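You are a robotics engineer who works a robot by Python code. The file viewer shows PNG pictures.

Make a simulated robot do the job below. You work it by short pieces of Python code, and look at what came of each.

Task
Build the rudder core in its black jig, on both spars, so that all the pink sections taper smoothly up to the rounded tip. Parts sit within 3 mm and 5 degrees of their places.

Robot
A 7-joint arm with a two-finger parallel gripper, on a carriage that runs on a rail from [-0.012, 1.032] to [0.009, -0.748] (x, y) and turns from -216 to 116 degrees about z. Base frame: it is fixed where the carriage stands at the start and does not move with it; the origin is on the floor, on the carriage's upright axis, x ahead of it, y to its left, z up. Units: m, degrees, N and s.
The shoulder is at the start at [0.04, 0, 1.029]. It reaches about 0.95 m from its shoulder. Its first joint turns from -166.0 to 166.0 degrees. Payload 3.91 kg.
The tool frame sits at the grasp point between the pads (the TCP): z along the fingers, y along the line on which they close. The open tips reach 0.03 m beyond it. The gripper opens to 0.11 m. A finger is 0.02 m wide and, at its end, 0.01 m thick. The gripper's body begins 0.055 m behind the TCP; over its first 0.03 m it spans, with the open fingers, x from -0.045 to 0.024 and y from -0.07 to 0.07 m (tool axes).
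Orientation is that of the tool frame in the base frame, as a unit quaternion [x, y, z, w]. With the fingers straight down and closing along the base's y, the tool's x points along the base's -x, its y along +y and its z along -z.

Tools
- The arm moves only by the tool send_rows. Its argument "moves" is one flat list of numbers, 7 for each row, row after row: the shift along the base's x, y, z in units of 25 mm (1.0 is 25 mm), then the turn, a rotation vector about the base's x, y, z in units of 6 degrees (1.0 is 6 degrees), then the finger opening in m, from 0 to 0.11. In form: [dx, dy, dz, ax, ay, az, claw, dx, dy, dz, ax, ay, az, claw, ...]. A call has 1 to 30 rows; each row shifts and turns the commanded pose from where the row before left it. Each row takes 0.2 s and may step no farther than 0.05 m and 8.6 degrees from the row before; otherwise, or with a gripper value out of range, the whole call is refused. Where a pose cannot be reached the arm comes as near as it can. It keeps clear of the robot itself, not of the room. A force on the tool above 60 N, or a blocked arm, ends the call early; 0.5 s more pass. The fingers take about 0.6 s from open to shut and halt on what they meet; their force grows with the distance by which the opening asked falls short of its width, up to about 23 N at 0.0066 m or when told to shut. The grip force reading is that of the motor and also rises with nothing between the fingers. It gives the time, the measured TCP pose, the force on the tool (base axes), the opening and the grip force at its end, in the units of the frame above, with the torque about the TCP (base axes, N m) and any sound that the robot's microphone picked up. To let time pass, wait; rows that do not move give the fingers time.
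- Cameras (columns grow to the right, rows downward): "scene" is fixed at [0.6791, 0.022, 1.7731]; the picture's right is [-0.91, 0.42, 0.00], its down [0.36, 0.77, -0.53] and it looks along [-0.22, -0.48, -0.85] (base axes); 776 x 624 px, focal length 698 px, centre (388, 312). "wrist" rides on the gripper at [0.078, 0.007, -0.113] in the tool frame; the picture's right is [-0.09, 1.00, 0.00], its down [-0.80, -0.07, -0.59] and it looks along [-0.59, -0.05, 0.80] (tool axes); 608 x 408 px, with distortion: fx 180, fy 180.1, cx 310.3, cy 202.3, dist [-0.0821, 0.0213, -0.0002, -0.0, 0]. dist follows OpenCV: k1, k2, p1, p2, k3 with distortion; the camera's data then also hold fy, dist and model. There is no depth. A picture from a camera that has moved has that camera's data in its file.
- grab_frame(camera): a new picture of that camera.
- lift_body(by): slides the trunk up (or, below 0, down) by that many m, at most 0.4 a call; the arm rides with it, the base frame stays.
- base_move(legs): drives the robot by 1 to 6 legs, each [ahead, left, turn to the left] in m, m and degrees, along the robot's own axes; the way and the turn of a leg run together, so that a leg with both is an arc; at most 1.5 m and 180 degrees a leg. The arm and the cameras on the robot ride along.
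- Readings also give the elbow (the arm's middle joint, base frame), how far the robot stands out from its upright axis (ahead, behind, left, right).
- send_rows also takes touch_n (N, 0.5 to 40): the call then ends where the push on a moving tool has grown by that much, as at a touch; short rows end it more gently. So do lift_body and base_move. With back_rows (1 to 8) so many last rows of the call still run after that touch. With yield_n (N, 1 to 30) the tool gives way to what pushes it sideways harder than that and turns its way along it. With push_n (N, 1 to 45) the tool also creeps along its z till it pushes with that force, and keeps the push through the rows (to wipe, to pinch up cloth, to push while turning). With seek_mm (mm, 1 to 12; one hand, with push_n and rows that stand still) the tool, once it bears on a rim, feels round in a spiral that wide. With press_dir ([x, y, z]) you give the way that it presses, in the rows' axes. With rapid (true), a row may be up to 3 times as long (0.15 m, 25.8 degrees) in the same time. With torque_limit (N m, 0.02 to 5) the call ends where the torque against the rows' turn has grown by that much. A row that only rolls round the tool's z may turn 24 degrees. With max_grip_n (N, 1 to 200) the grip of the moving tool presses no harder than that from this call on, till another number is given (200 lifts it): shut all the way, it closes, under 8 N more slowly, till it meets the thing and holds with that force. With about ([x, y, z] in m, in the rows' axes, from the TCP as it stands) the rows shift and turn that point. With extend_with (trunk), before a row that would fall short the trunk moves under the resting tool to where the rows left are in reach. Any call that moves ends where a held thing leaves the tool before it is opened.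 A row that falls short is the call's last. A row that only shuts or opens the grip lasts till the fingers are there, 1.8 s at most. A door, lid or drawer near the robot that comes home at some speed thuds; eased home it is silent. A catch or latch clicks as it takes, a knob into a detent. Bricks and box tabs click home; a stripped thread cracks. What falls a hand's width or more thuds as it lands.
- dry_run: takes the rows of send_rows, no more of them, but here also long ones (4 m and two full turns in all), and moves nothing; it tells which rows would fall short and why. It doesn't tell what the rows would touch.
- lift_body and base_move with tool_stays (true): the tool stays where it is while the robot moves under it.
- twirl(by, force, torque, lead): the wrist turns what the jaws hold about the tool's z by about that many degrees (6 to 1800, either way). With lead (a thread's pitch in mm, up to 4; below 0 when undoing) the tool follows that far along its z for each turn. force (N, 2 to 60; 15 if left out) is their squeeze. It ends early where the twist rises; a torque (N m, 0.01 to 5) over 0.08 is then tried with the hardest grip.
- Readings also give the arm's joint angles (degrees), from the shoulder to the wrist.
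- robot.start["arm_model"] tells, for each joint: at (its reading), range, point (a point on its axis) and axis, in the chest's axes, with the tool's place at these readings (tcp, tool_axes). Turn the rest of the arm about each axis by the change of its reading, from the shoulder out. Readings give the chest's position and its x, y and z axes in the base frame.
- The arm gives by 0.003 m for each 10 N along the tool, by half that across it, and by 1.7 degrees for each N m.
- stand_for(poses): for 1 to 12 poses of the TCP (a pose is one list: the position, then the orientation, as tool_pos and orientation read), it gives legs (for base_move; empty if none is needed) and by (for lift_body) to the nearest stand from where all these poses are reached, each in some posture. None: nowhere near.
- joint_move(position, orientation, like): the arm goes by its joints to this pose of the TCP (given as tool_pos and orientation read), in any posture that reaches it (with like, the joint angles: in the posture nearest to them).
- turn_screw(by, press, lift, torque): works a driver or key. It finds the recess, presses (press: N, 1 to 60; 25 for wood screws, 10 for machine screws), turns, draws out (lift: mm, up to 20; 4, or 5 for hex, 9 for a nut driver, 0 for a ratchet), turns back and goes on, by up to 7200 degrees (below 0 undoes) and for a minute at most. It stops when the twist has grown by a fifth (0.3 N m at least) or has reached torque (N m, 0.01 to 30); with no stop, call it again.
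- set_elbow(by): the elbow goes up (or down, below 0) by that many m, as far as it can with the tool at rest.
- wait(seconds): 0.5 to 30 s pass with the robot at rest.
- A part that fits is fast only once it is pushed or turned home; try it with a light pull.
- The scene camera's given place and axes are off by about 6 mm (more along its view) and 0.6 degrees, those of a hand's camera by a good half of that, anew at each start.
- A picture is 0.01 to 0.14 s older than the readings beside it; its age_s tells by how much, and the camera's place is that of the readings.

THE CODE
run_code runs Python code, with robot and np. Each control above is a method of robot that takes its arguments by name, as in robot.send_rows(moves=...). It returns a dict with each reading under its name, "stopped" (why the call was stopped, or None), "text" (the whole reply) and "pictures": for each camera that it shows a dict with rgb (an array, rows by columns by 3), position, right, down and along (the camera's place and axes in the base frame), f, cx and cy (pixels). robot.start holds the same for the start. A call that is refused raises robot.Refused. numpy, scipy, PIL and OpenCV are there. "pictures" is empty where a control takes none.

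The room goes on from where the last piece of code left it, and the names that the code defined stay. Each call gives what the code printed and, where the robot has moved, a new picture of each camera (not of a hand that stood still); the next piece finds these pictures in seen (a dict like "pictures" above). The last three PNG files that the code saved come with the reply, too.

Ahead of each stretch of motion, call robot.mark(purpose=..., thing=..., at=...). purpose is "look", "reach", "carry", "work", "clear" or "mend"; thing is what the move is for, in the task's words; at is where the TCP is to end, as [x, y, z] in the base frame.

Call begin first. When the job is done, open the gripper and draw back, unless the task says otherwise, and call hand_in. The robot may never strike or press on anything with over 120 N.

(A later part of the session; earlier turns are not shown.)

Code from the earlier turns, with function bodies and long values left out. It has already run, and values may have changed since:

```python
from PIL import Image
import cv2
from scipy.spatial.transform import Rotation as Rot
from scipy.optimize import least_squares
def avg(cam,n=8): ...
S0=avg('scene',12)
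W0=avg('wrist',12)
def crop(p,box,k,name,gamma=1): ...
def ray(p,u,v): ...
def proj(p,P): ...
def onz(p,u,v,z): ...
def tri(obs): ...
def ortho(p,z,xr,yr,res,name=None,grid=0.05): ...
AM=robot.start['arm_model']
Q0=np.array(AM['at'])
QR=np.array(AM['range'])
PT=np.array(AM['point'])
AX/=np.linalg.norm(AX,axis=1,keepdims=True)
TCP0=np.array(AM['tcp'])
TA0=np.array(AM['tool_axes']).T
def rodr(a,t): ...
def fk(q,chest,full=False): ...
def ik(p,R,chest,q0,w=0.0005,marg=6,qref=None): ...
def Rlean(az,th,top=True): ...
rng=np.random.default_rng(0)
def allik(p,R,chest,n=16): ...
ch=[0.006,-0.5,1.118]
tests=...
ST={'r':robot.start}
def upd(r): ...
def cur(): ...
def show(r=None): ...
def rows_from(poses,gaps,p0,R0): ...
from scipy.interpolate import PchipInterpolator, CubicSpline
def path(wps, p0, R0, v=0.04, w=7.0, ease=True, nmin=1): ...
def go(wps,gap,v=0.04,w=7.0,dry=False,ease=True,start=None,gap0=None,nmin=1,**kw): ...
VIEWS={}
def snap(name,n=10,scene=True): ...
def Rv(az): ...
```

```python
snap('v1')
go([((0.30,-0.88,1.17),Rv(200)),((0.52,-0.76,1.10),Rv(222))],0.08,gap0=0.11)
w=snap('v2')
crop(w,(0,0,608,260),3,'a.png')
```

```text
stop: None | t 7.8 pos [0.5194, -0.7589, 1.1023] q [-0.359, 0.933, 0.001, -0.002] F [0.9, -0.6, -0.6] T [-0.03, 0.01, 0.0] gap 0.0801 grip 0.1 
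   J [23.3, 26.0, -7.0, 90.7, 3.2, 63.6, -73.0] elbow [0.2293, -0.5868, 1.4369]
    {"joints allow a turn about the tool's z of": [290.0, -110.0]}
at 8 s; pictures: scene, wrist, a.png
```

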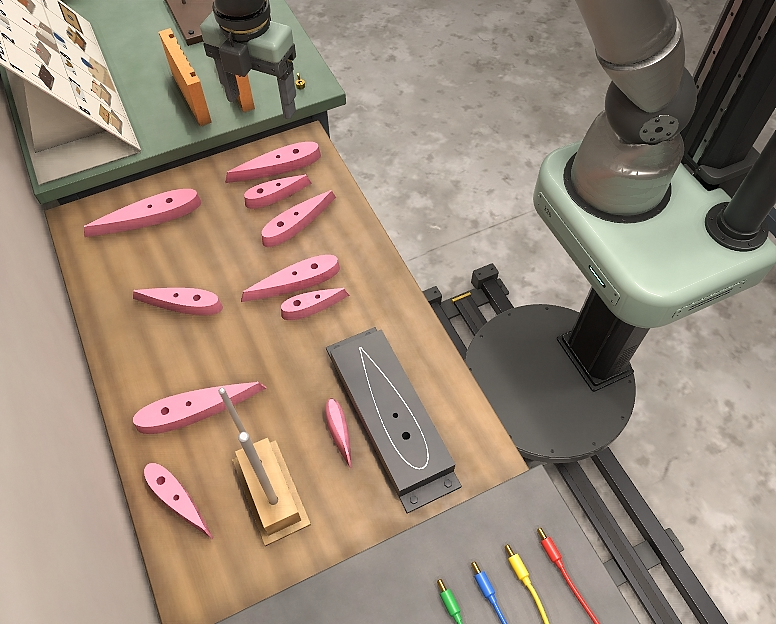

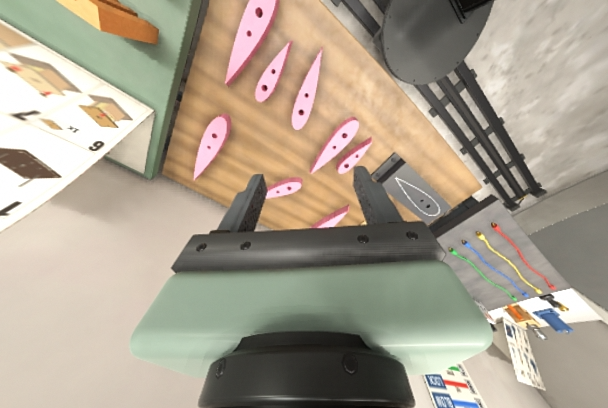

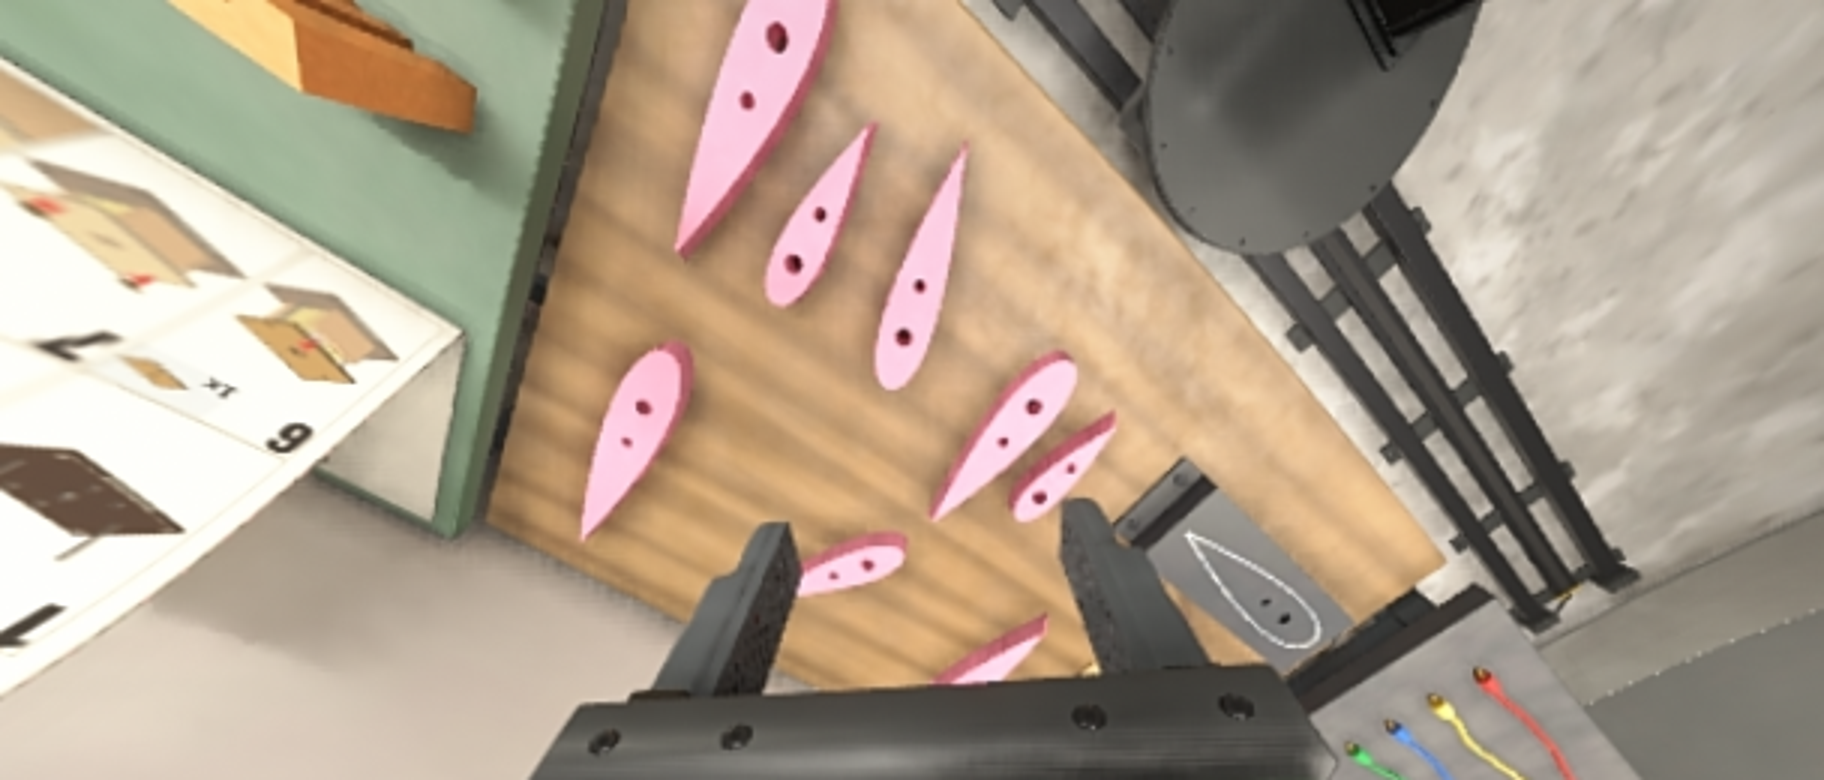

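```python
def blob(p,u,v,rad,ch=1,dark=True,it=3):
    # soft centroid of a dark (or bright) blob near (u,v); rad = window radius in px
    I=p['rgb'][...,ch] if ch is not None else p['rgb'].mean(2)
    for _ in range(it):
        r=int(np.ceil(rad))+2; u0,v0=int(round(u)),int(round(v))
        if u0-r<0 or v0-r<0 or u0+r>=I.shape[1] or v0+r>=I.shape[0]: return None
        W=I[v0-r:v0+r+1,u0-r:u0+r+1]; yy,xx=np.mgrid[v0-r:v0+r+1,u0-r:u0+r+1]
        d=np.hypot(xx-u,yy-v); ring=(d>rad-0.7)&(d<rad+0.7); ins=d<=rad
        bg=np.median(W[ring]); s=1 if dark else -1
        D=s*(bg-W); pk=np.sort(D[ins])[-3:].mean()
        wgt=np.clip((D/pk-0.15)/0.5,0,1)*ins
        u,v=(wgt*xx).sum()/wgt.sum(),(wgt*yy).sum()/wgt.sum()
    return np.array([u,v,wgt.sum(),pk])
# rough (x,y) at z=0.775 in the scene top view: big hole, small hole
rough={'A':((0.683,-0.932),(0.720,-0.934)),'B':((0.806,-0.521),(0.769,-0.518)),'C':((0.424,-0.950),(0.460,-0.951)),'D':((0.494,-0.678),(0.531,-0.679)),
'E':((0.515,-0.791),(0.480,-0.802)),'F':((0.700,-0.702),(0.731,-0.722)),'G':((0.841,-0.416),(0.828,-0.382)),'H':((0.522,-0.883),(0.486,-0.883)),'I':((0.550,-0.619),(0.513,-0.616)),'J':((0.486,-0.3265),(0.487,-0.3635))}
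OBS=[]  # (view, cam, point, u, v)
for k,(b,s_) in rough.items():
    for nm,xy,rad in ((k+'b',b,6.5),(k+'s',s_,5)):
        uv=proj(S0,[xy[0],xy[1],0.775])[0]; o=blob(S0,*uv,rad)
        OBS.append(('v0','s',nm,o[0],o[1]))
man={'Cb':(777,37),'Cs':(747,101),'Hs':(820,214),'Hb':(793,264),'Es':(919,286),'Eb':(903,337),'Db':(1034,406),'Ds':(1003,441),'Is':(1071,468),'Ib':(1039,497),'Ab':(643,407),'As':(627,441),'Fb':(868,565),'Fs':(833,575),'Js':(1265,602),'Jb':(1284,618)}
w=VIEWS['v2']['w']
for nm,(u,v) in man.items():
    o=blob(w,u/3-.33,v/3-.33,(6 if nm=='Cb' else 4.2) if nm[1]=='b' else 3.4)
    OBS.append(('v2','w',nm,o[0],o[1]))
    so=[x for x in OBS if x[1]=='s' and x[2]==nm][0]
    print(nm,*tri([(S0,so[3],so[4]),(w,o[0],o[1])]))
```

```text
Cb [ 0.4332 -0.93    0.7964] [array([-1.9,  0.1]), array([ 1.6, -1.8])]
Cs [ 0.4685 -0.9307  0.7974] [array([-1.8, -0.1]), array([ 1.5, -1.3])]
Hs [ 0.4923 -0.8666  0.7947] [array([-1.8, -0.1]), array([ 1.4, -1.1])]
Hb [ 0.5276 -0.8661  0.7958] [array([-1.6, -0.2]), array([ 1.2, -0.8])]
Es [ 0.4872 -0.7898  0.7917] [array([-2.1,  0.1]), array([ 1.5, -1.2])]
Eb [ 0.5213 -0.7793  0.7917] [array([-1.9, -0. ]), array([ 1.3, -0.9])]
Db [ 0.5008 -0.6693  0.7886] [array([-2.3,  0.3]), array([ 1.5, -1. ])]
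Ds [ 0.5369 -0.6698  0.7895] [array([-2.2,  0.1]), array([ 1.3, -0.9])]
Is [ 0.5193 -0.6093  0.7877] [array([-2.4,  0.3]), array([ 1.4, -0.9])]
Ib [ 0.5548 -0.6121  0.7878] [array([-2.2,  0.1]), array([ 1.2, -0.8])]
Ab [ 0.684  -0.9148  0.7945] [array([-0.6, -0.3]), array([ 0.5, -0.2])]
As [ 0.7198 -0.9163  0.794 ] [array([-0.4, -0.2]), array([ 0.3, -0.1])]
Fb [ 0.7018 -0.6929  0.7889] [array([-1.3, -0.3]), array([ 0.7, -0.4])]
Fs [ 0.7315 -0.7125  0.789 ] [array([-1. , -0.3]), array([ 0.5, -0.3])]
Js [ 0.4949 -0.3566  0.7937] [array([-2.9,  0.8]), array([ 1.5, -0.7])]
Jb [ 0.4945 -0.3206  0.7929] [array([-2.9,  0.8]), array([ 1.5, -0.7])]
at 8 s; pictures: none, as the robot has not moved
```

```python
for zb in (0.80,0.82):
  for nm,b,t in (('thick',(273.0,500.3),(243.4,436.4)),('thin',(256.5,461.5),(221.4,390.3))):
    B=onz(S0,*b,zb)
    zs=np.arange(0.9,1.15,0.001); e=[np.linalg.norm(onz(S0,*t,z)[:2]-B[:2]) for z in zs]
    print(nm,B,zs[np.argmin(e)],min(e))
```

```text
thick [ 0.702  -0.3095  0.8   ] 1.0390000000000001 0.0006015752033822623
thin [ 0.704  -0.3729  0.8   ] 1.0410000000000001 0.001926794602795828
thick [ 0.7015 -0.3027  0.82  ] 1.0540000000000003 0.0005934860647274091
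thin [ 0.7035 -0.3648  0.82  ] 1.056 0.0018899052655952599
at 8 s; pictures: none, as the robot has not moved
```

```python
go([((0.675,-0.43,1.125),Rv(262))],0.05,gap0=0.08)
w=snap('v3')
crop(w,(0,0,608,260),3,'a.png')
```

```text
stop: None | t 10.2 pos [0.6764, -0.4318, 1.1211] q [-0.655, 0.756, -0.001, 0.002] F [-1.0, 0.4, 0.8] T [0.01, 0.07, -0.01] gap 0.0502 grip 0.0 
   J [-2.3, 40.5, 7.3, 63.5, -4.9, 76.1, -72.5] elbow [0.323, -0.4857, 1.3715]
    {"joints allow a turn about the tool's z of": [270.0, -110.0]}
at 10 s; pictures: scene, wrist, a.png
```

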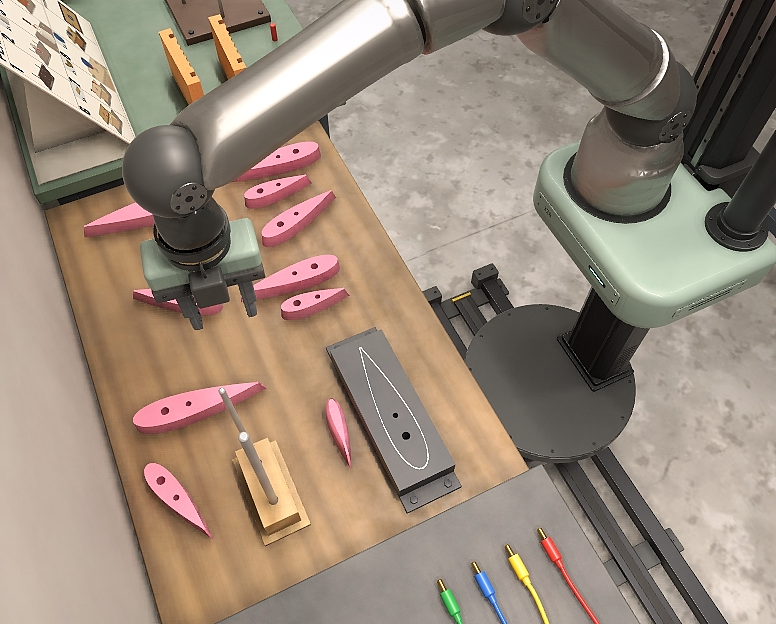

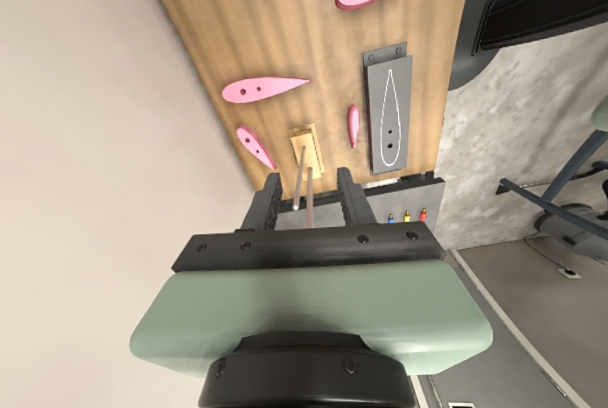

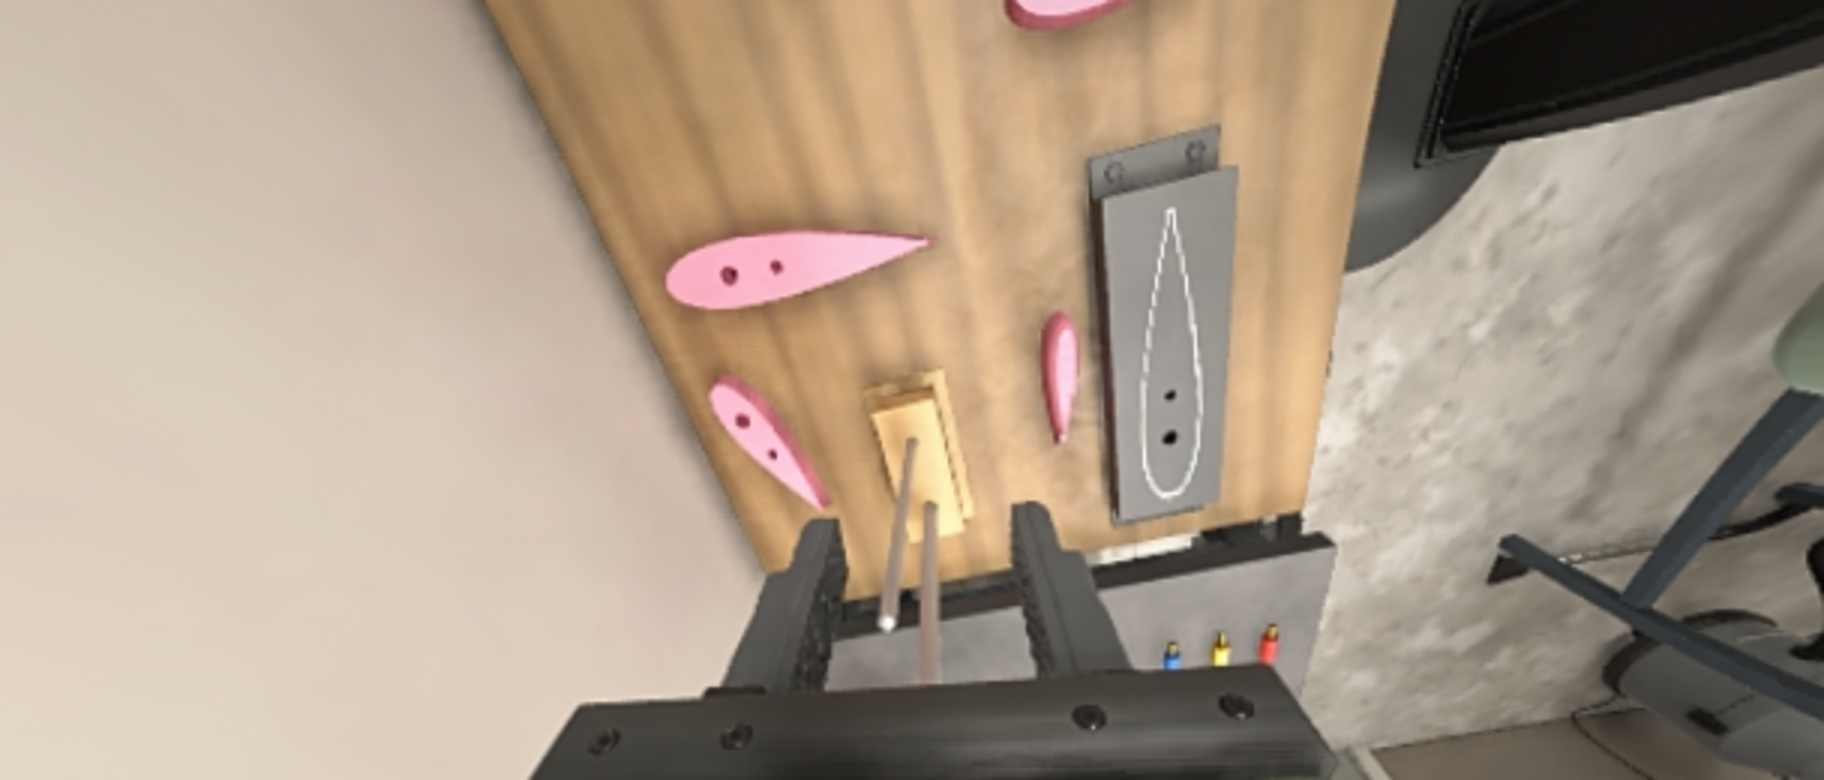

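```python
r=robot.grab_frame(camera='wrist'); print(r['text']); 
for k in VIEWS:
    w=VIEWS[k]['w']; C=np.stack([w['right'],w['down'],w['along']],1)
    print(k,w['position'],w['tR'].T@(w['position']-w['tp']),(w['tR'].T@C).T.ravel())
crop(VIEWS['v3']['w'],(250,110,370,240),10,'a.png',0.8)
crop(VIEWS['v3']['s'],(110,180,290,340),7,'b.png',0.7)
```

```text
taken
v0 [-0.0333 -0.4181  1.2552] [ 0.0774  0.0078 -0.1131] [-0.0883  0.9961  0.0023 -0.8011 -0.0697 -0.5945 -0.5921 -0.0543  0.804 ]
v1 [-0.0261 -0.921   1.3347] [ 0.0771  0.0074 -0.1137] [-0.0871  0.9962  0.0009 -0.8008 -0.0695 -0.5951 -0.5927 -0.0526  0.8037]
v2 [ 0.4579 -0.8063  1.2159] [ 0.0778  0.0064 -0.1133] [-0.086   0.9963  0.0007 -0.801  -0.0687 -0.5946 -0.5925 -0.0518  0.804 ]
v3 [ 0.6573 -0.5074  1.2333] [ 0.0774  0.0077 -0.1124] [-0.0898  0.9959 -0.0001 -0.8016 -0.0722 -0.5935 -0.5911 -0.0532  0.8049]
at 10 s; pictures: a.png, b.png
```

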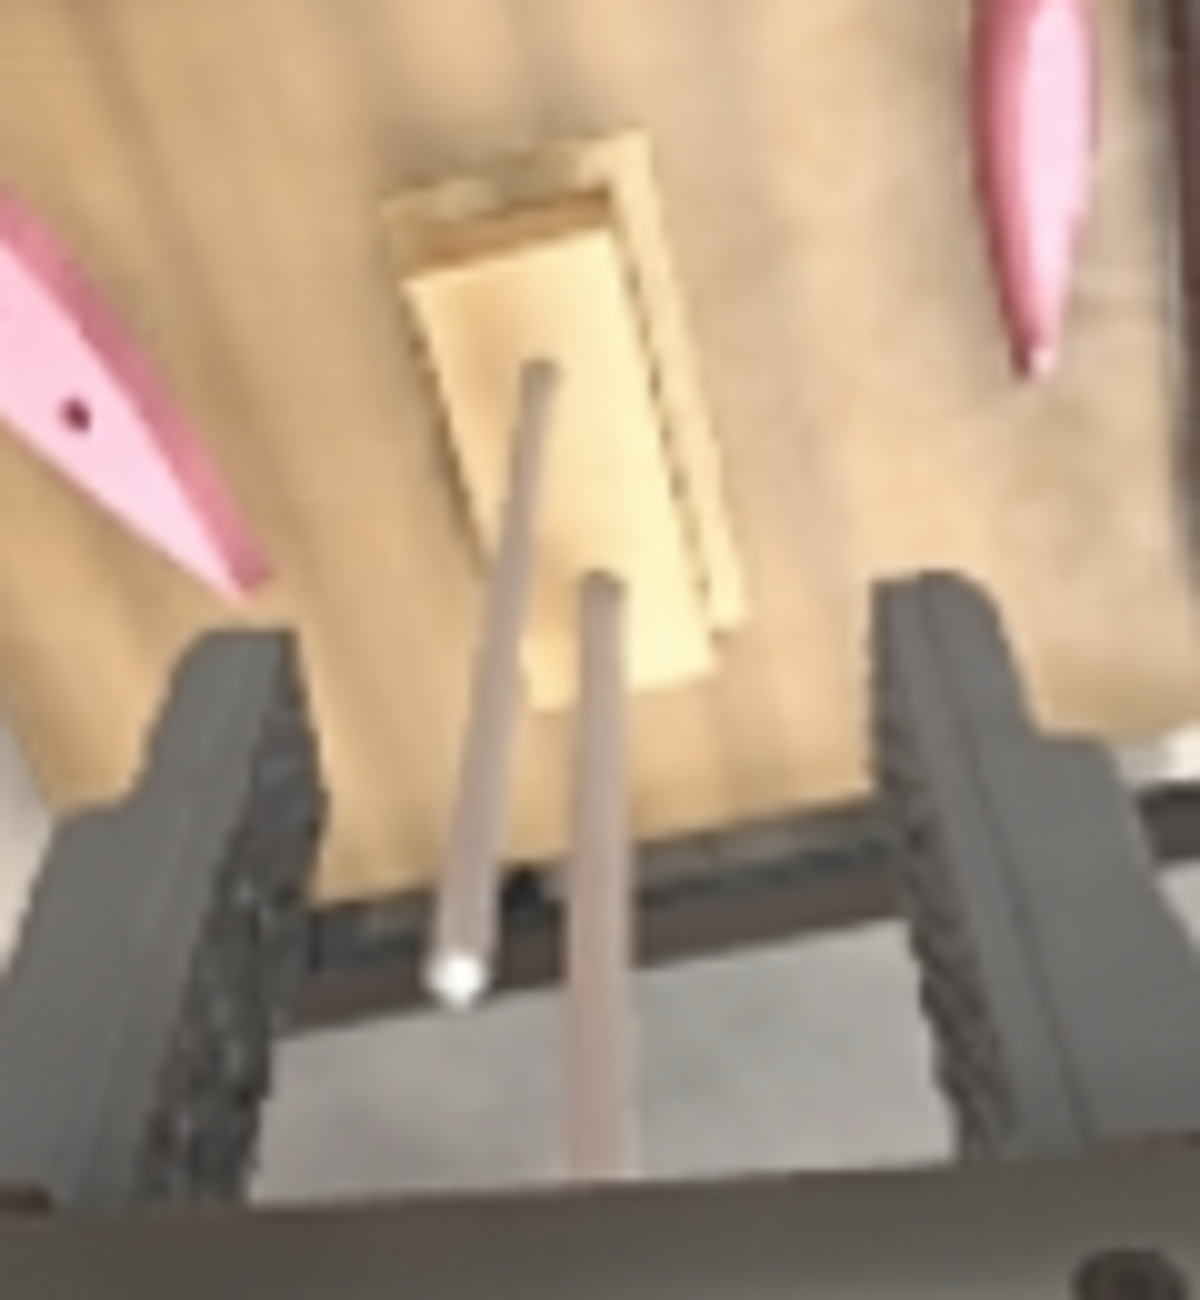

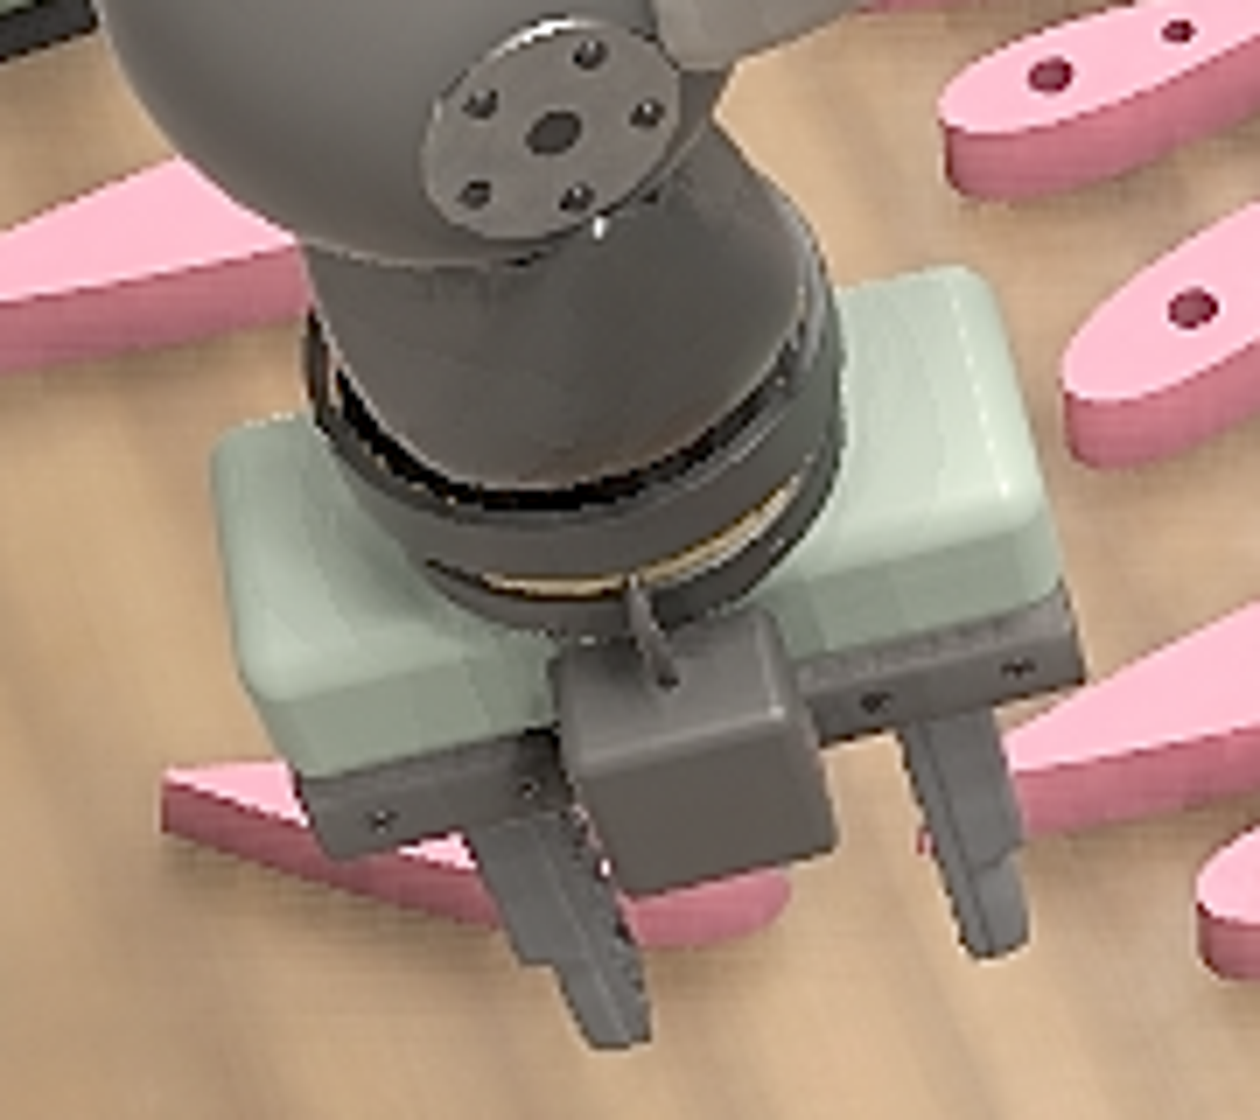

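```python
w=VIEWS['v3']['w']
man={'Bb':(729,275),'Bs':(776,267),'Gb':(742,421),'Gs':(772,454),'Js':(1170,395),'Jb':(1170,437)}
for nm,(u,v) in man.items():
    o=blob(w,u/3-.33,v/3-.33,4.2 if nm[1]=='b' else 3.4); OBS.append(('v3','w',nm,o[0],o[1]))
o=blob(w,295.5,207.3,3.5,None,False); OBS.append(('v3','w','thin0',o[0],o[1])); print(o)
o=blob(S0,221.4,390.3,3.5,None,False); OBS.append(('v0','s','thin0',o[0],o[1])); print(o)
o=blob(S0,243.4,436.2,5,None,False); OBS.append(('v0','s','thick0',o[0],o[1])); print(o)
CAL={'s':np.zeros(6),'w':np.zeros(6)}
def corr(p,d,e=None):
    C=np.stack([p['right'],p['down'],p['along']],1); U,_,Vt=np.linalg.svd(C); C=U@Vt
    q=dict(p); C2=C@Rot.from_rotvec(d[3:]).as_matrix(); pos=p['position']+C@d[:3]
    if e is not None:
        pos=pos+e[:3]; C2=Rot.from_rotvec(e[3:]).as_matrix()@C2
    q['position']=pos; q['right'],q['down'],q['along']=C2.T
    return q
PTS={}; VE={}
def cam(v,c):
    return corr(VIEWS[v][c],CAL[c],VE.get(v) if c=='w' else None)
SECS='ABCDEFGHI'
EXTRA=[]
def BA(sv=(0.0003,0.05),verbose=True):
    names=sorted({o[2] for o in OBS if sum(1 for x in OBS if x[2]==o[2])>=2})
    vs=sorted({o[0] for o in OBS if o[1]=='w'})
    for n in names:
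        if n not in PTS: PTS[n]=tri([(cam(o[0],o[1]),o[3],o[4]) for o in OBS if o[2]==n])[0]
    x0=np.r_[CAL['s'],CAL['w'],np.concatenate([VE.get(v,np.zeros(6)) for v in vs]),np.concatenate([PTS[n] for n in names])]
    ni={n:i for i,n in enumerate(names)}
    groups={}
    for o in OBS:
        if o[2] in ni: groups.setdefault((o[0] if o[1]=='w' else 'v0',o[1]),[]).append(o)
    def f(x,rep=False):
        cs,cw=x[:6],x[6:12]; ve=x[12:12+6*len(vs)].reshape(-1,6); P=x[12+6*len(vs):].reshape(-1,3)
        r=[cs[:3]/0.006,cs[3:]/np.radians(.6),cw[:3]/0.003,cw[3:]/np.radians(.35),(ve[:,:3]/sv[0]).ravel(),(ve[:,3:]/np.radians(sv[1])).ravel()]
        for (v,c),os_ in groups.items():
            p=corr(VIEWS[v][c],cs if c=='s' else cw,ve[vs.index(v)] if c=='w' else None)
            e=proj(p,P[[ni[o[2]] for o in os_]])-np.array([o[3:5] for o in os_])
            if rep: print(v,c,'rms %.2f'%np.sqrt((e**2).mean()),[(o[2],np.round(k,1).tolist()) for o,k in zip(os_,e) if np.abs(k).max()>0.45])
            r.append(e.ravel()/0.2)
        zs=np.array([P[ni[k+h],2] for k in SECS for h in 'bs' if k+h in ni]); r.append((zs-zs.mean())/0.0003)
        ds=np.array([np.linalg.norm(P[ni[k+'b']]-P[ni[k+'s']]) for k in SECS+'J' if k+'b' in ni and k+'s' in ni]); r.append((ds-ds.mean())/0.0002)
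        r.append([(P[ni['Jb'],2]-P[ni['Js'],2])/0.0001])
        for g in EXTRA: r.append(g(cs,cw,{n:P[i] for n,i in ni.items()}))
        if rep: print('ztop',zs.mean(),'spacing',ds.mean(),ds.std())
        return np.concatenate(r)
    s=least_squares(f,x0,loss='soft_l1',f_scale=2,x_scale=0.001)
    x=s.x; CAL['s']=x[:6];CAL['w']=x[6:12]
    for i,v in enumerate(vs): VE[v]=x[12+6*i:18+6*i]
    for n,i in ni.items(): PTS[n]=x[12+6*len(vs):].reshape(-1,3)[i]
    sd=np.sqrt(np.diag(np.linalg.inv(s.jac.T@s.jac)))
    if verbose:
        f(x,True)
        for c,o in (('s',0),('w',6)): print(c,CAL[c][:3]*1000,np.degrees(CAL[c][3:]),'sd',sd[o:o+3]*1000,np.degrees(sd[o+3:o+6]))
        print({v:np.r_[VE[v][:3]*1000,np.degrees(VE[v][3:])].round(2).tolist() for v in vs})
    return {n:sd[12+6*len(vs):].reshape(-1,3)[i] for n,i in ni.items()}
sd=BA()
for n in PTS: print(n,PTS[n],sd[n]*1000)
```

```text
[295.3689 207.023   19.0955 129.15  ]
[221.5689 389.0558  14.5378  55.3333]
[243.2852 435.717   52.7229  85.9861]
v0 s rms 0.05 []
v2 w rms 0.06 []
v3 w rms 0.05 []
ztop 0.7823298128523114 spacing 0.03613813911885361 2.9377801837755424e-05
s [-3.0958  3.1556  3.3303] [-0.1461 -0.1439 -0.1325] sd [3.0971 2.9818 4.2382] [0.0946 0.1448 0.2051]
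w [-0.2178 -0.5086 -1.775 ] [-0.1295  0.1974 -0.1193] sd [2.4479 2.4538 2.6668] [0.1763 0.1728 0.1942]
{'v2': [-0.02, -0.0, -0.05, 0.01, 0.01, -0.02], 'v3': [0.02, 0.0, 0.06, 0.0, -0.01, 0.02]}
Ab [ 0.6916 -0.9179  0.7823] [3.3392 3.5074 4.0053]
As [ 0.7277 -0.9191  0.7824] [3.4788 3.6057 4.0039]
Bb [ 0.8112 -0.5121  0.7823] [3.2636 2.7214 4.0169]
Bs [ 0.7752 -0.5087  0.7824] [3.0901 2.5912 4.019 ]
Cb [ 0.4358 -0.9355  0.7823] [2.6017 3.0941 4.0259]
Cs [ 0.4719 -0.9366  0.7823] [2.6846 3.1493 4.0237]
Db [ 0.5044 -0.6674  0.7823] [2.1326 2.1151 4.0098]
Ds [ 0.5406 -0.668   0.7824] [2.2637 2.2076 4.009 ]
Eb [ 0.5253 -0.7795  0.7823] [2.4262 2.5497 4.0092]
Es [ 0.4908 -0.7902  0.7823] [2.3421 2.5208 4.0118]
Fb [ 0.7074 -0.6905  0.7823] [2.9713 2.749  4.0054]
Fs [ 0.7377 -0.7103  0.7823] [3.1282 2.8978 4.0043]
Gb [ 0.846  -0.4087  0.7823] [3.4176 2.7616 4.0149]
Gs [ 0.8326 -0.3751  0.7823] [3.3551 2.7115 4.0164]
Hb [ 0.5322 -0.8692  0.7825] [2.6617 2.938  4.0144]
Hs [ 0.4961 -0.8695  0.7823] [2.5562 2.8689 4.0161]
Ib [ 0.5587 -0.6095  0.7823] [2.2462 2.0968 4.0108]
Is [ 0.5227 -0.6068  0.7823] [2.1042 1.9917 4.0116]
Jb [ 0.497  -0.3175  0.792 ] [1.927  1.6757 4.1639]
Js [ 0.4974 -0.3536  0.792 ] [1.8992 1.6461 4.1634]
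thin0 [ 0.7109 -0.3684  1.045 ] [2.666  2.2363 3.2181]
at 10 s; pictures: none, as the robot has not moved
```

```python
def T2B(w,P): return np.atleast_2d(P)@w['tR'].T+w['tp']
def overlay(p,box,k,name,pts=(),lines=(),gamma=0.8):
    a=(255*(np.clip(p['rgb'],0,255)/255.)**gamma).astype(np.uint8)
    im=np.array(Image.fromarray(a).crop(box).resize(((box[2]-box[0])*k,(box[3]-box[1])*k),Image.BICUBIC))
    f=lambda P:((proj(p,P)-box[:2]+0.5)*k-0.5)
    for P in pts:
        for u in f(P): cv2.drawMarker(im,(int(round(u[0])),int(round(u[1]))),(0,255,0),cv2.MARKER_CROSS,9,1)
    for L in lines:
        cv2.polylines(im,[np.round(f(L)*16).astype(np.int32)],False,(0,160,255),1,cv2.LINE_AA,4)
    if name: Image.fromarray(im).save(name)
    return im
def fingerlines(w):
    g=w['gap']/2; L=[]
    for s_ in (-1,1):
        L.append(T2B(w,[[.01,s_*g,-.03],[.01,s_*g,.03],[-.01,s_*g,.03],[-.01,s_*g,-.03]]))
        L.append(T2B(w,[[.01,s_*g,.03],[.01,s_*(g+.01),.03],[-.01,s_*(g+.01),.03],[-.01,s_*g,.03]]))
    return L
overlay(cam('v3','w'),(250,150,370,240),10,'a.png',lines=fingerlines(VIEWS['v3']['w']),gamma=0.6)
overlay(cam('v3','s'),(160,260,290,340),9,'b.png',lines=fingerlines(VIEWS['v3']['w']),gamma=0.6)
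overlay(cam('v2','w'),(220,150,400,240),8,'c.png',lines=fingerlines(VIEWS['v2']['w']),gamma=0.6)
sc=cam('v0','s')
for z in (1.045,): print(onz(sc,243.285,435.717,z))
print(onz(sc,273.0,500.3,0.807))
```

```text
[ 0.7066 -0.3044  1.045 ]
[ 0.7078 -0.304   0.807 ]
at 10 s; pictures: a.png, b.png, c.png
```

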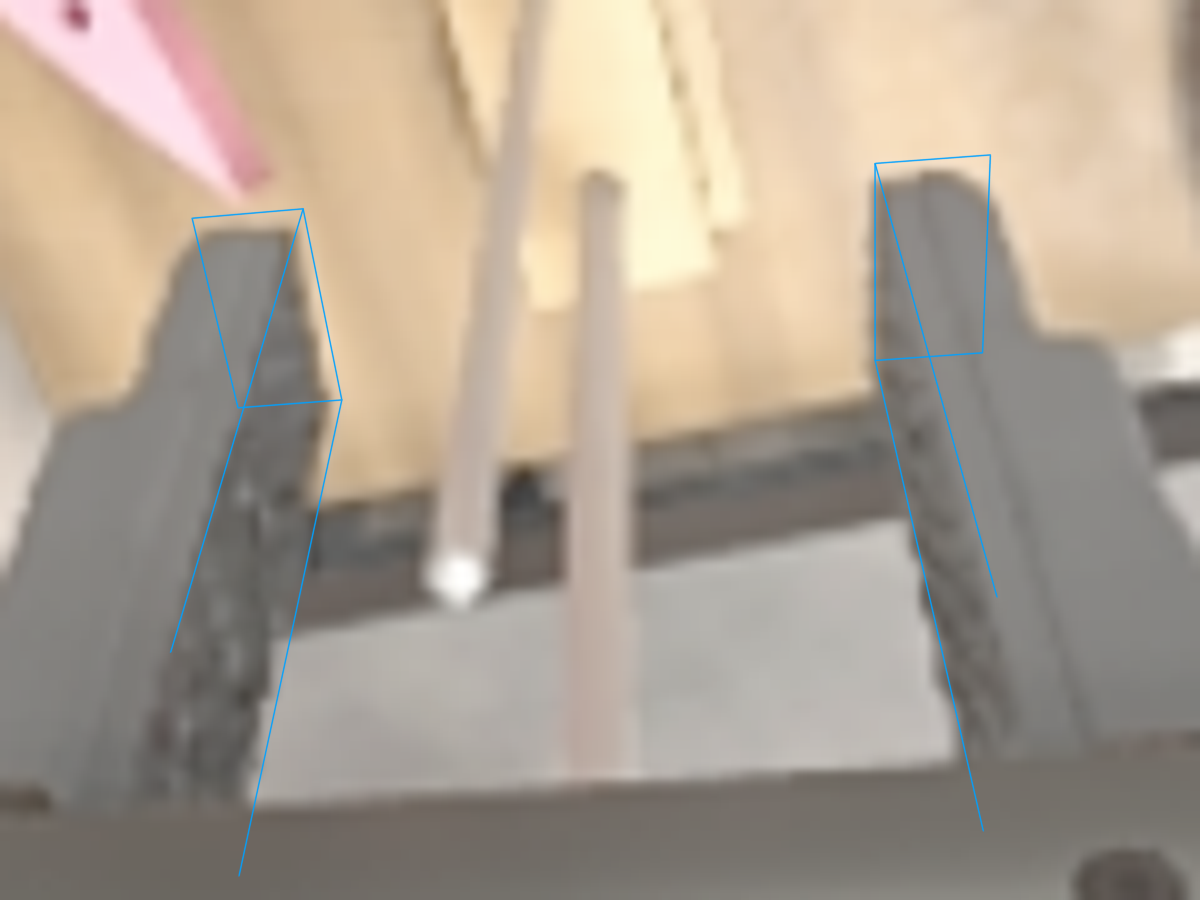

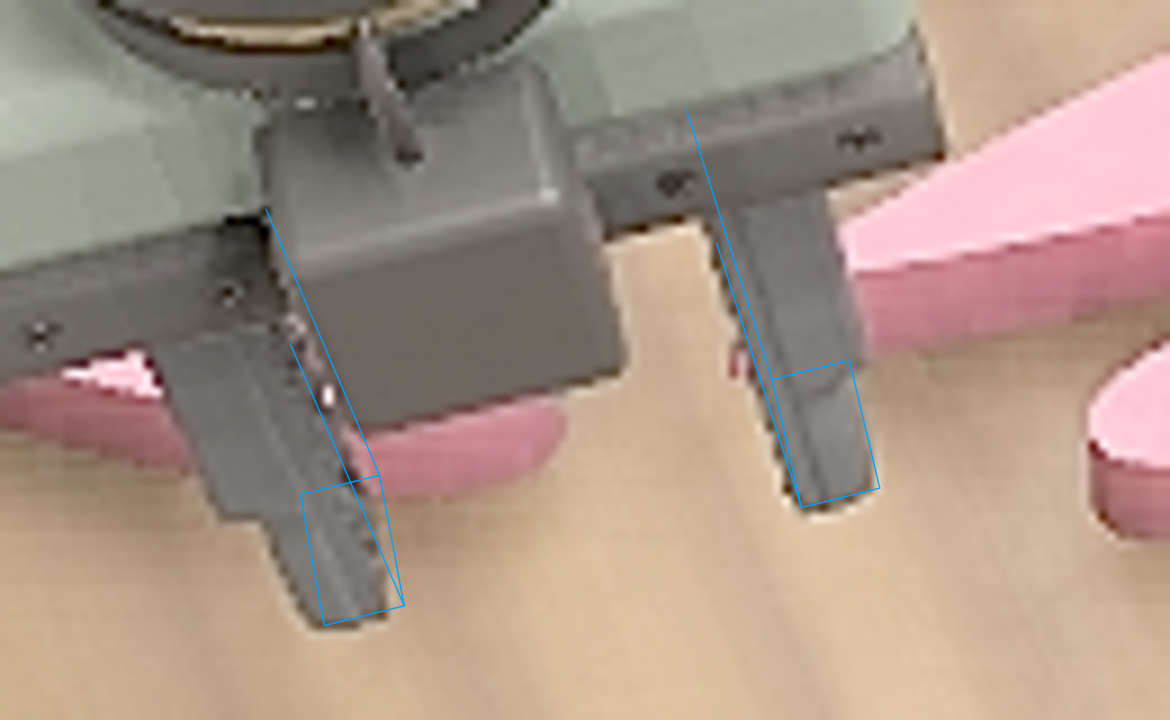

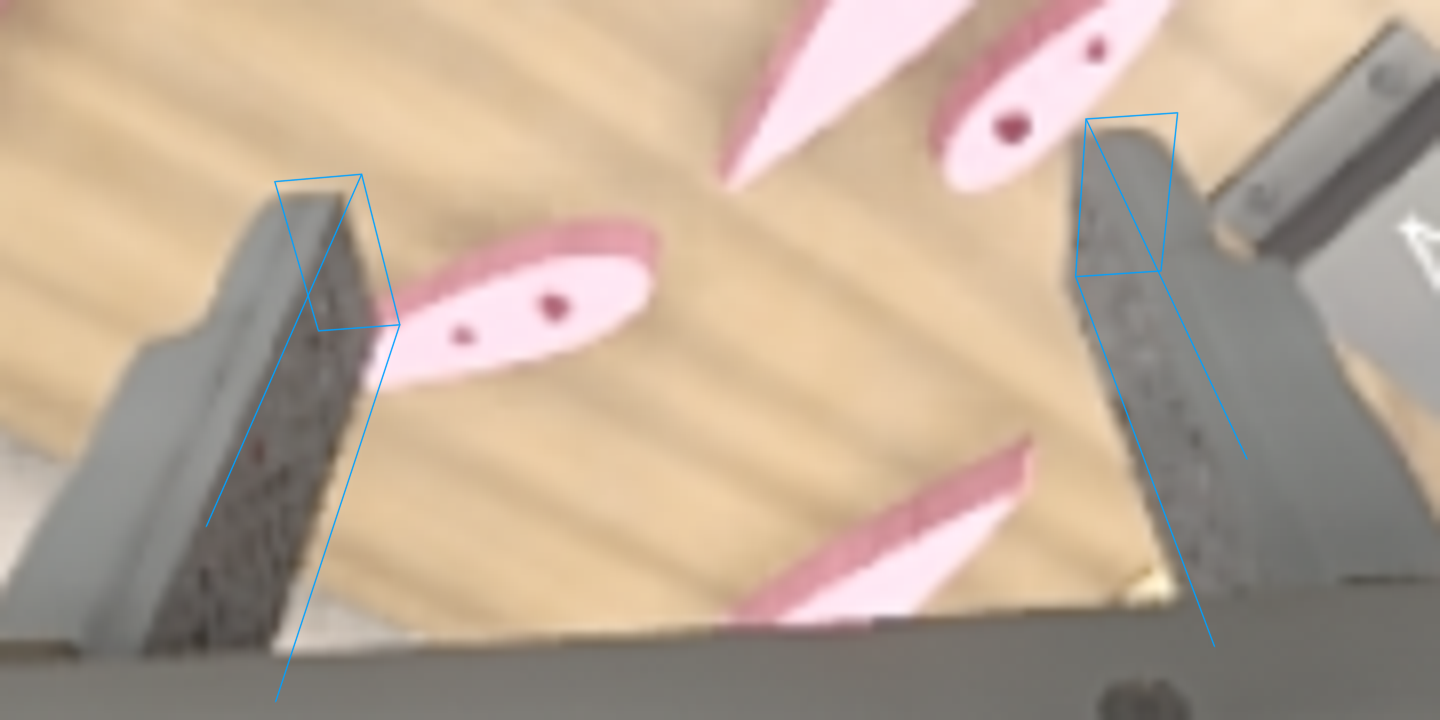

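```python
HEs=[]
def nomHE():
    ps=[];Rs=[]
    for k in VIEWS:
        w=VIEWS[k]['w']; C=np.stack([w['right'],w['down'],w['along']],1)
        ps.append(w['tR'].T@(w['position']-w['tp'])); Rs.append(w['tR'].T@C)
    Rm=Rot.from_matrix(np.array(Rs)).mean().as_matrix()
    d=dict(VIEWS['v3']['w']); d['position']=np.mean(ps,0); d['right'],d['down'],d['along']=Rm.T
    return d
HE=nomHE()
FING=[(0.0502,[(278.8,172.5),(282.5,190.0),(336.7,167.5),(336.5,185.5)]),(0.0801,[(262.6,173.5),(266.8,190.1),(354.0,165.75),(352.75,185.1)]),(0.1099,[(246.3,174.7),(251.9,191.9),(370.1,164.5),(368.5,182.5)])]
def fing_res(cs,cw,P):
    p=corr(HE,cw); r=[]
    for g,uv in FING:
        X=np.array([[.0095,-g/2,.03],[-.0095,-g/2,.03],[.0095,g/2,.03],[-.0095,g/2,.03]])
        r.append(((proj(p,X)-uv)/[0.7,1.8]).ravel())
    return np.concatenate(r)
EXTRA[:]=[fing_res]
sd=BA(); print(fing_res(0,CAL['w'],0).round(1))
for n in ('Jb','Js','thin0'): print(n,PTS[n],sd[n]*1000)
sc=cam('v0','s'); tk=onz(sc,243.285,435.717,PTS['thin0'][2]); print(tk)
go([((0.70,-0.335,1.113),Rv(269)),((tk[0],tk[1],1.095),Rv(270))],0.035,gap0=0.05,v=0.03)
w=snap('v4')
crop(w,(200,60,440,240),6,'a.png')
```

```text
v0 s rms 0.05 []
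v2 w rms 0.06 []
v3 w rms 0.06 []
ztop 0.7814361012973372 spacing 0.036073710704067785 2.9366984279045875e-05
s [-2.7764  3.2409  6.1432] [-0.1569 -0.1219 -0.1133] sd [2.1765 2.1031 2.3884] [0.0936 0.1163 0.1385]
w [ 0.8552 -1.8014 -0.6112] [-0.1329  0.1876 -0.0967] sd [0.432  0.6899 0.7153] [0.1726 0.1321 0.1449]
{'v2': [-0.03, -0.01, -0.06, 0.01, 0.01, -0.02], 'v3': [0.02, 0.02, 0.07, 0.01, -0.01, 0.02]}
[ 0.3 -0.5  0.3 -0.2 -0.6 -0.2 -0.2  0.2 -0.3 -0.3  0.5  0.4 -0.6  0.  -0.4 -0.2 -0.1 -0.2  0.1  0.1  1.   0.1  0.1  0.6]
Jb [ 0.4962 -0.3177  0.791 ] [0.8721 1.1281 1.756 ]
Js [ 0.4966 -0.3538  0.7911] [0.8227 1.0726 1.7551]
thin0 [ 0.7097 -0.3688  1.0437] [0.6474 1.0934 1.1222]
[ 0.7055 -0.3049  1.0437]
stop: None | t 12.1 pos [0.7063, -0.3043, 1.097] q [0.708, -0.706, 0.001, 0.0] F [-0.5, -0.2, 0.1] T [0.01, 0.04, 0.02] gap 0.0348 grip 0.0 
   J [-13.0, 53.3, 9.3, 43.7, -7.5, 83.4, -70.5] elbow [0.3621, -0.423, 1.3074]
    {"joints allow a turn about the tool's z of": [260.0, -110.0]}
at 12 s; pictures: scene, wrist, a.png
```

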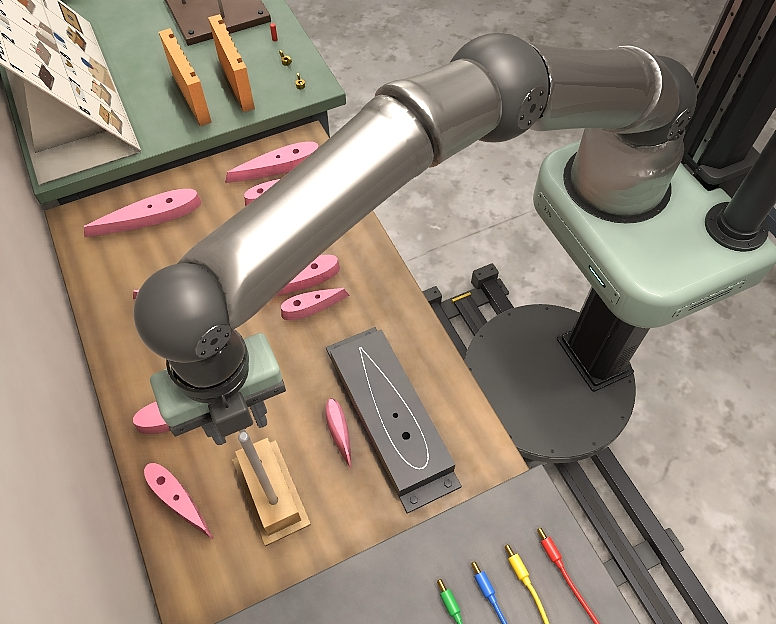

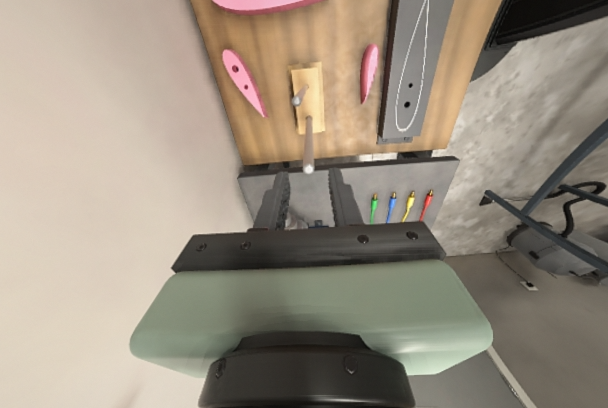

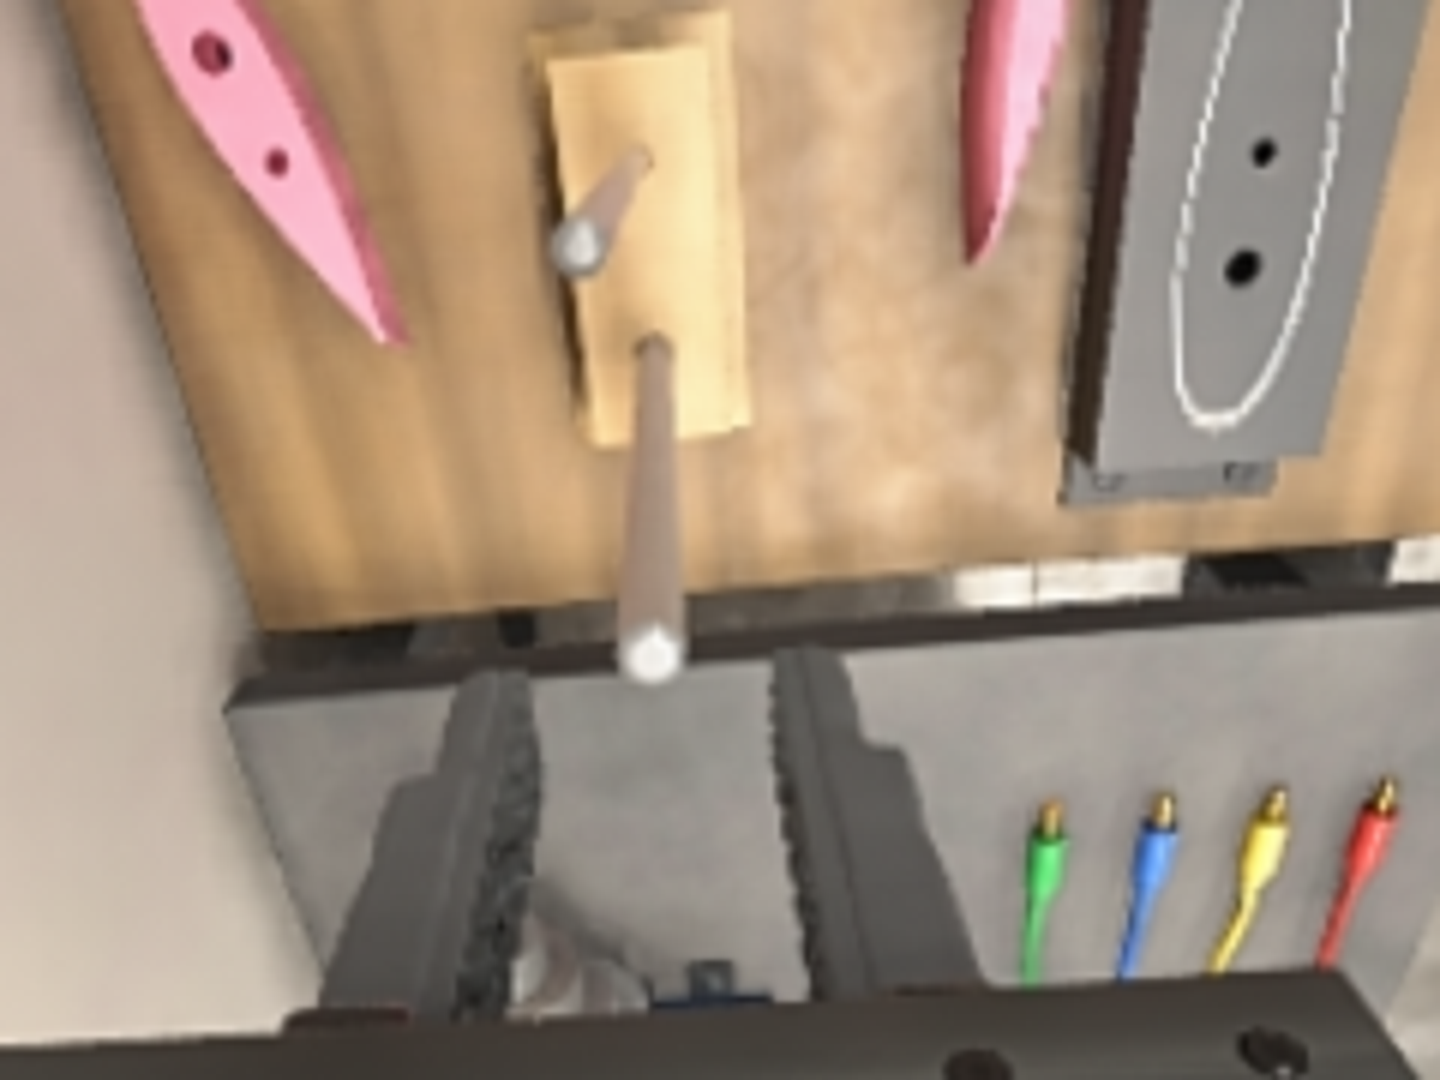

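```python
def autoobs(v,names,c='w',dia={'b':0.013,'s':0.009}):
    p=cam(v,c)
    for n in names:
        uv=proj(p,PTS[n])[0]; d=np.linalg.norm(PTS[n]-p['position'])
        e=np.abs(proj(p,PTS[n]+np.array([[1,0,0],[0,1,0]])*dia[n[1]]/2)-uv); rad=np.linalg.norm(e,axis=1).max()+1.6
        o=blob(VIEWS[v][c],*uv,rad)
        if o is None: continue
        OBS[:]=[x for x in OBS if not(x[0]==v and x[1]==c and x[2]==n)]
        OBS.append((v,c,n,o[0],o[1])); print(n,(o[:2]-uv).round(2),end='; ')
    print()
autoobs('v4',['Jb','Js','Gb','Gs'])
w=VIEWS['v4']['w']
o=blob(w,308.3,169,5,None,False); OBS.append(('v4','w','thick0',o[0],o[1])); print(o)
o=blob(w,296.2,100.3,4,None,False); OBS.append(('v4','w','thin0',o[0],o[1])); print(o)
sd=BA()
for n in ('Jb','Js','thin0','thick0'): print(n,PTS[n],sd[n]*1000)
def campose(v):
    # tool pose as implied by the camera's data
    w=VIEWS[v]['w']; C=np.stack([w['right'],w['down'],w['along']],1); H=np.stack([HE['right'],HE['down'],HE['along']],1)
    R=Rot.from_matrix(C@H.T).as_matrix(); return w['position']-R@HE['position'],R
print(campose('v4'))
def cyl(P0,P1,r,p):
    a=(P1-P0)/np.linalg.norm(P1-P0); n=np.cross(a,P0-p['position']); n/=np.linalg.norm(n)
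    return [np.linspace(P0+s*r*n,P1+s*r*n,10) for s in(-1,1)]
def circ(P,r,R=np.eye(3)): t=np.linspace(0,2*np.pi,41); return P+(np.stack([np.cos(t),np.sin(t),0*t],1)*r)@R.T
p=cam('v4','w'); T=PTS['thick0']; B=onz(sc,273.0,500.3,0.806)
overlay(p,(270,70,345,185),10,'a.png',lines=cyl(T,B,0.006,p)+[circ(T,0.004),circ(T-[0,0,.004],0.006),circ(PTS['thin0'],0.002),circ(PTS['thin0']-[0,0,.004],0.004)],gamma=1)
p=cam('v0','s')
overlay(p,(205,375,300,515),8,'b.png',lines=cyl(T,B,0.006,p)+[circ(T,0.004),circ(T-[0,0,.004],0.006),circ(PTS['thin0'],0.002),circ(PTS['thin0']-[0,0,.004],0.004)],gamma=1)
overlay(p,(380,400,425,450),14,'c.png',lines=[circ(PTS['Jb'],0.0065),circ(PTS['Js'],0.0045)],gamma=1);
```

```text
Jb [-0.47 -0.17]; Js [-0.43 -0.14]; Gb [-0.77  0.16]; Gs [-0.83  0.08]; 
[308.4887 168.9001  54.1241  87.5278]
[296.685  100.3346  26.8932  69.8556]
v0 s rms 0.05 []
v2 w rms 0.06 []
v3 w rms 0.08 []
v4 w rms 0.06 []
ztop 0.7810572187632994 spacing 0.03610731955353815 3.1546364700919176e-05
s [-2.6101  5.151   4.6834] [-0.1286 -0.1519 -0.0464] sd [1.7557 1.5738 1.7705] [0.0799 0.1002 0.1066]
w [ 1.1661 -2.3574 -0.6842] [-0.3244  0.0804 -0.0669] sd [0.3847 0.5713 0.7121] [0.1084 0.1104 0.1144]
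{'v2': [-0.08, 0.01, -0.05, 0.01, 0.03, 0.0], 'v3': [0.32, -0.01, 0.17, 0.0, -0.05, 0.02], 'v4': [-0.23, 0.0, -0.1, 0.02, 0.02, -0.02]}
Jb [ 0.4974 -0.3166  0.7907] [0.6239 0.6988 1.5059]
Js [ 0.4977 -0.3526  0.7907] [0.6004 0.6792 1.5051]
thin0 [ 0.7109 -0.3679  1.0429] [0.3923 0.6287 0.9429]
thick0 [ 0.7067 -0.3041  1.0425] [0.4214 0.7211 0.9616]
(array([ 0.7067, -0.3067,  1.0978]), array([[ 0.0039, -1.    , -0.0006],
       [-1.    , -0.0039,  0.0004],
       [-0.0004,  0.0006, -1.    ]]))
at 12 s; pictures: a.png, b.png, c.png
```

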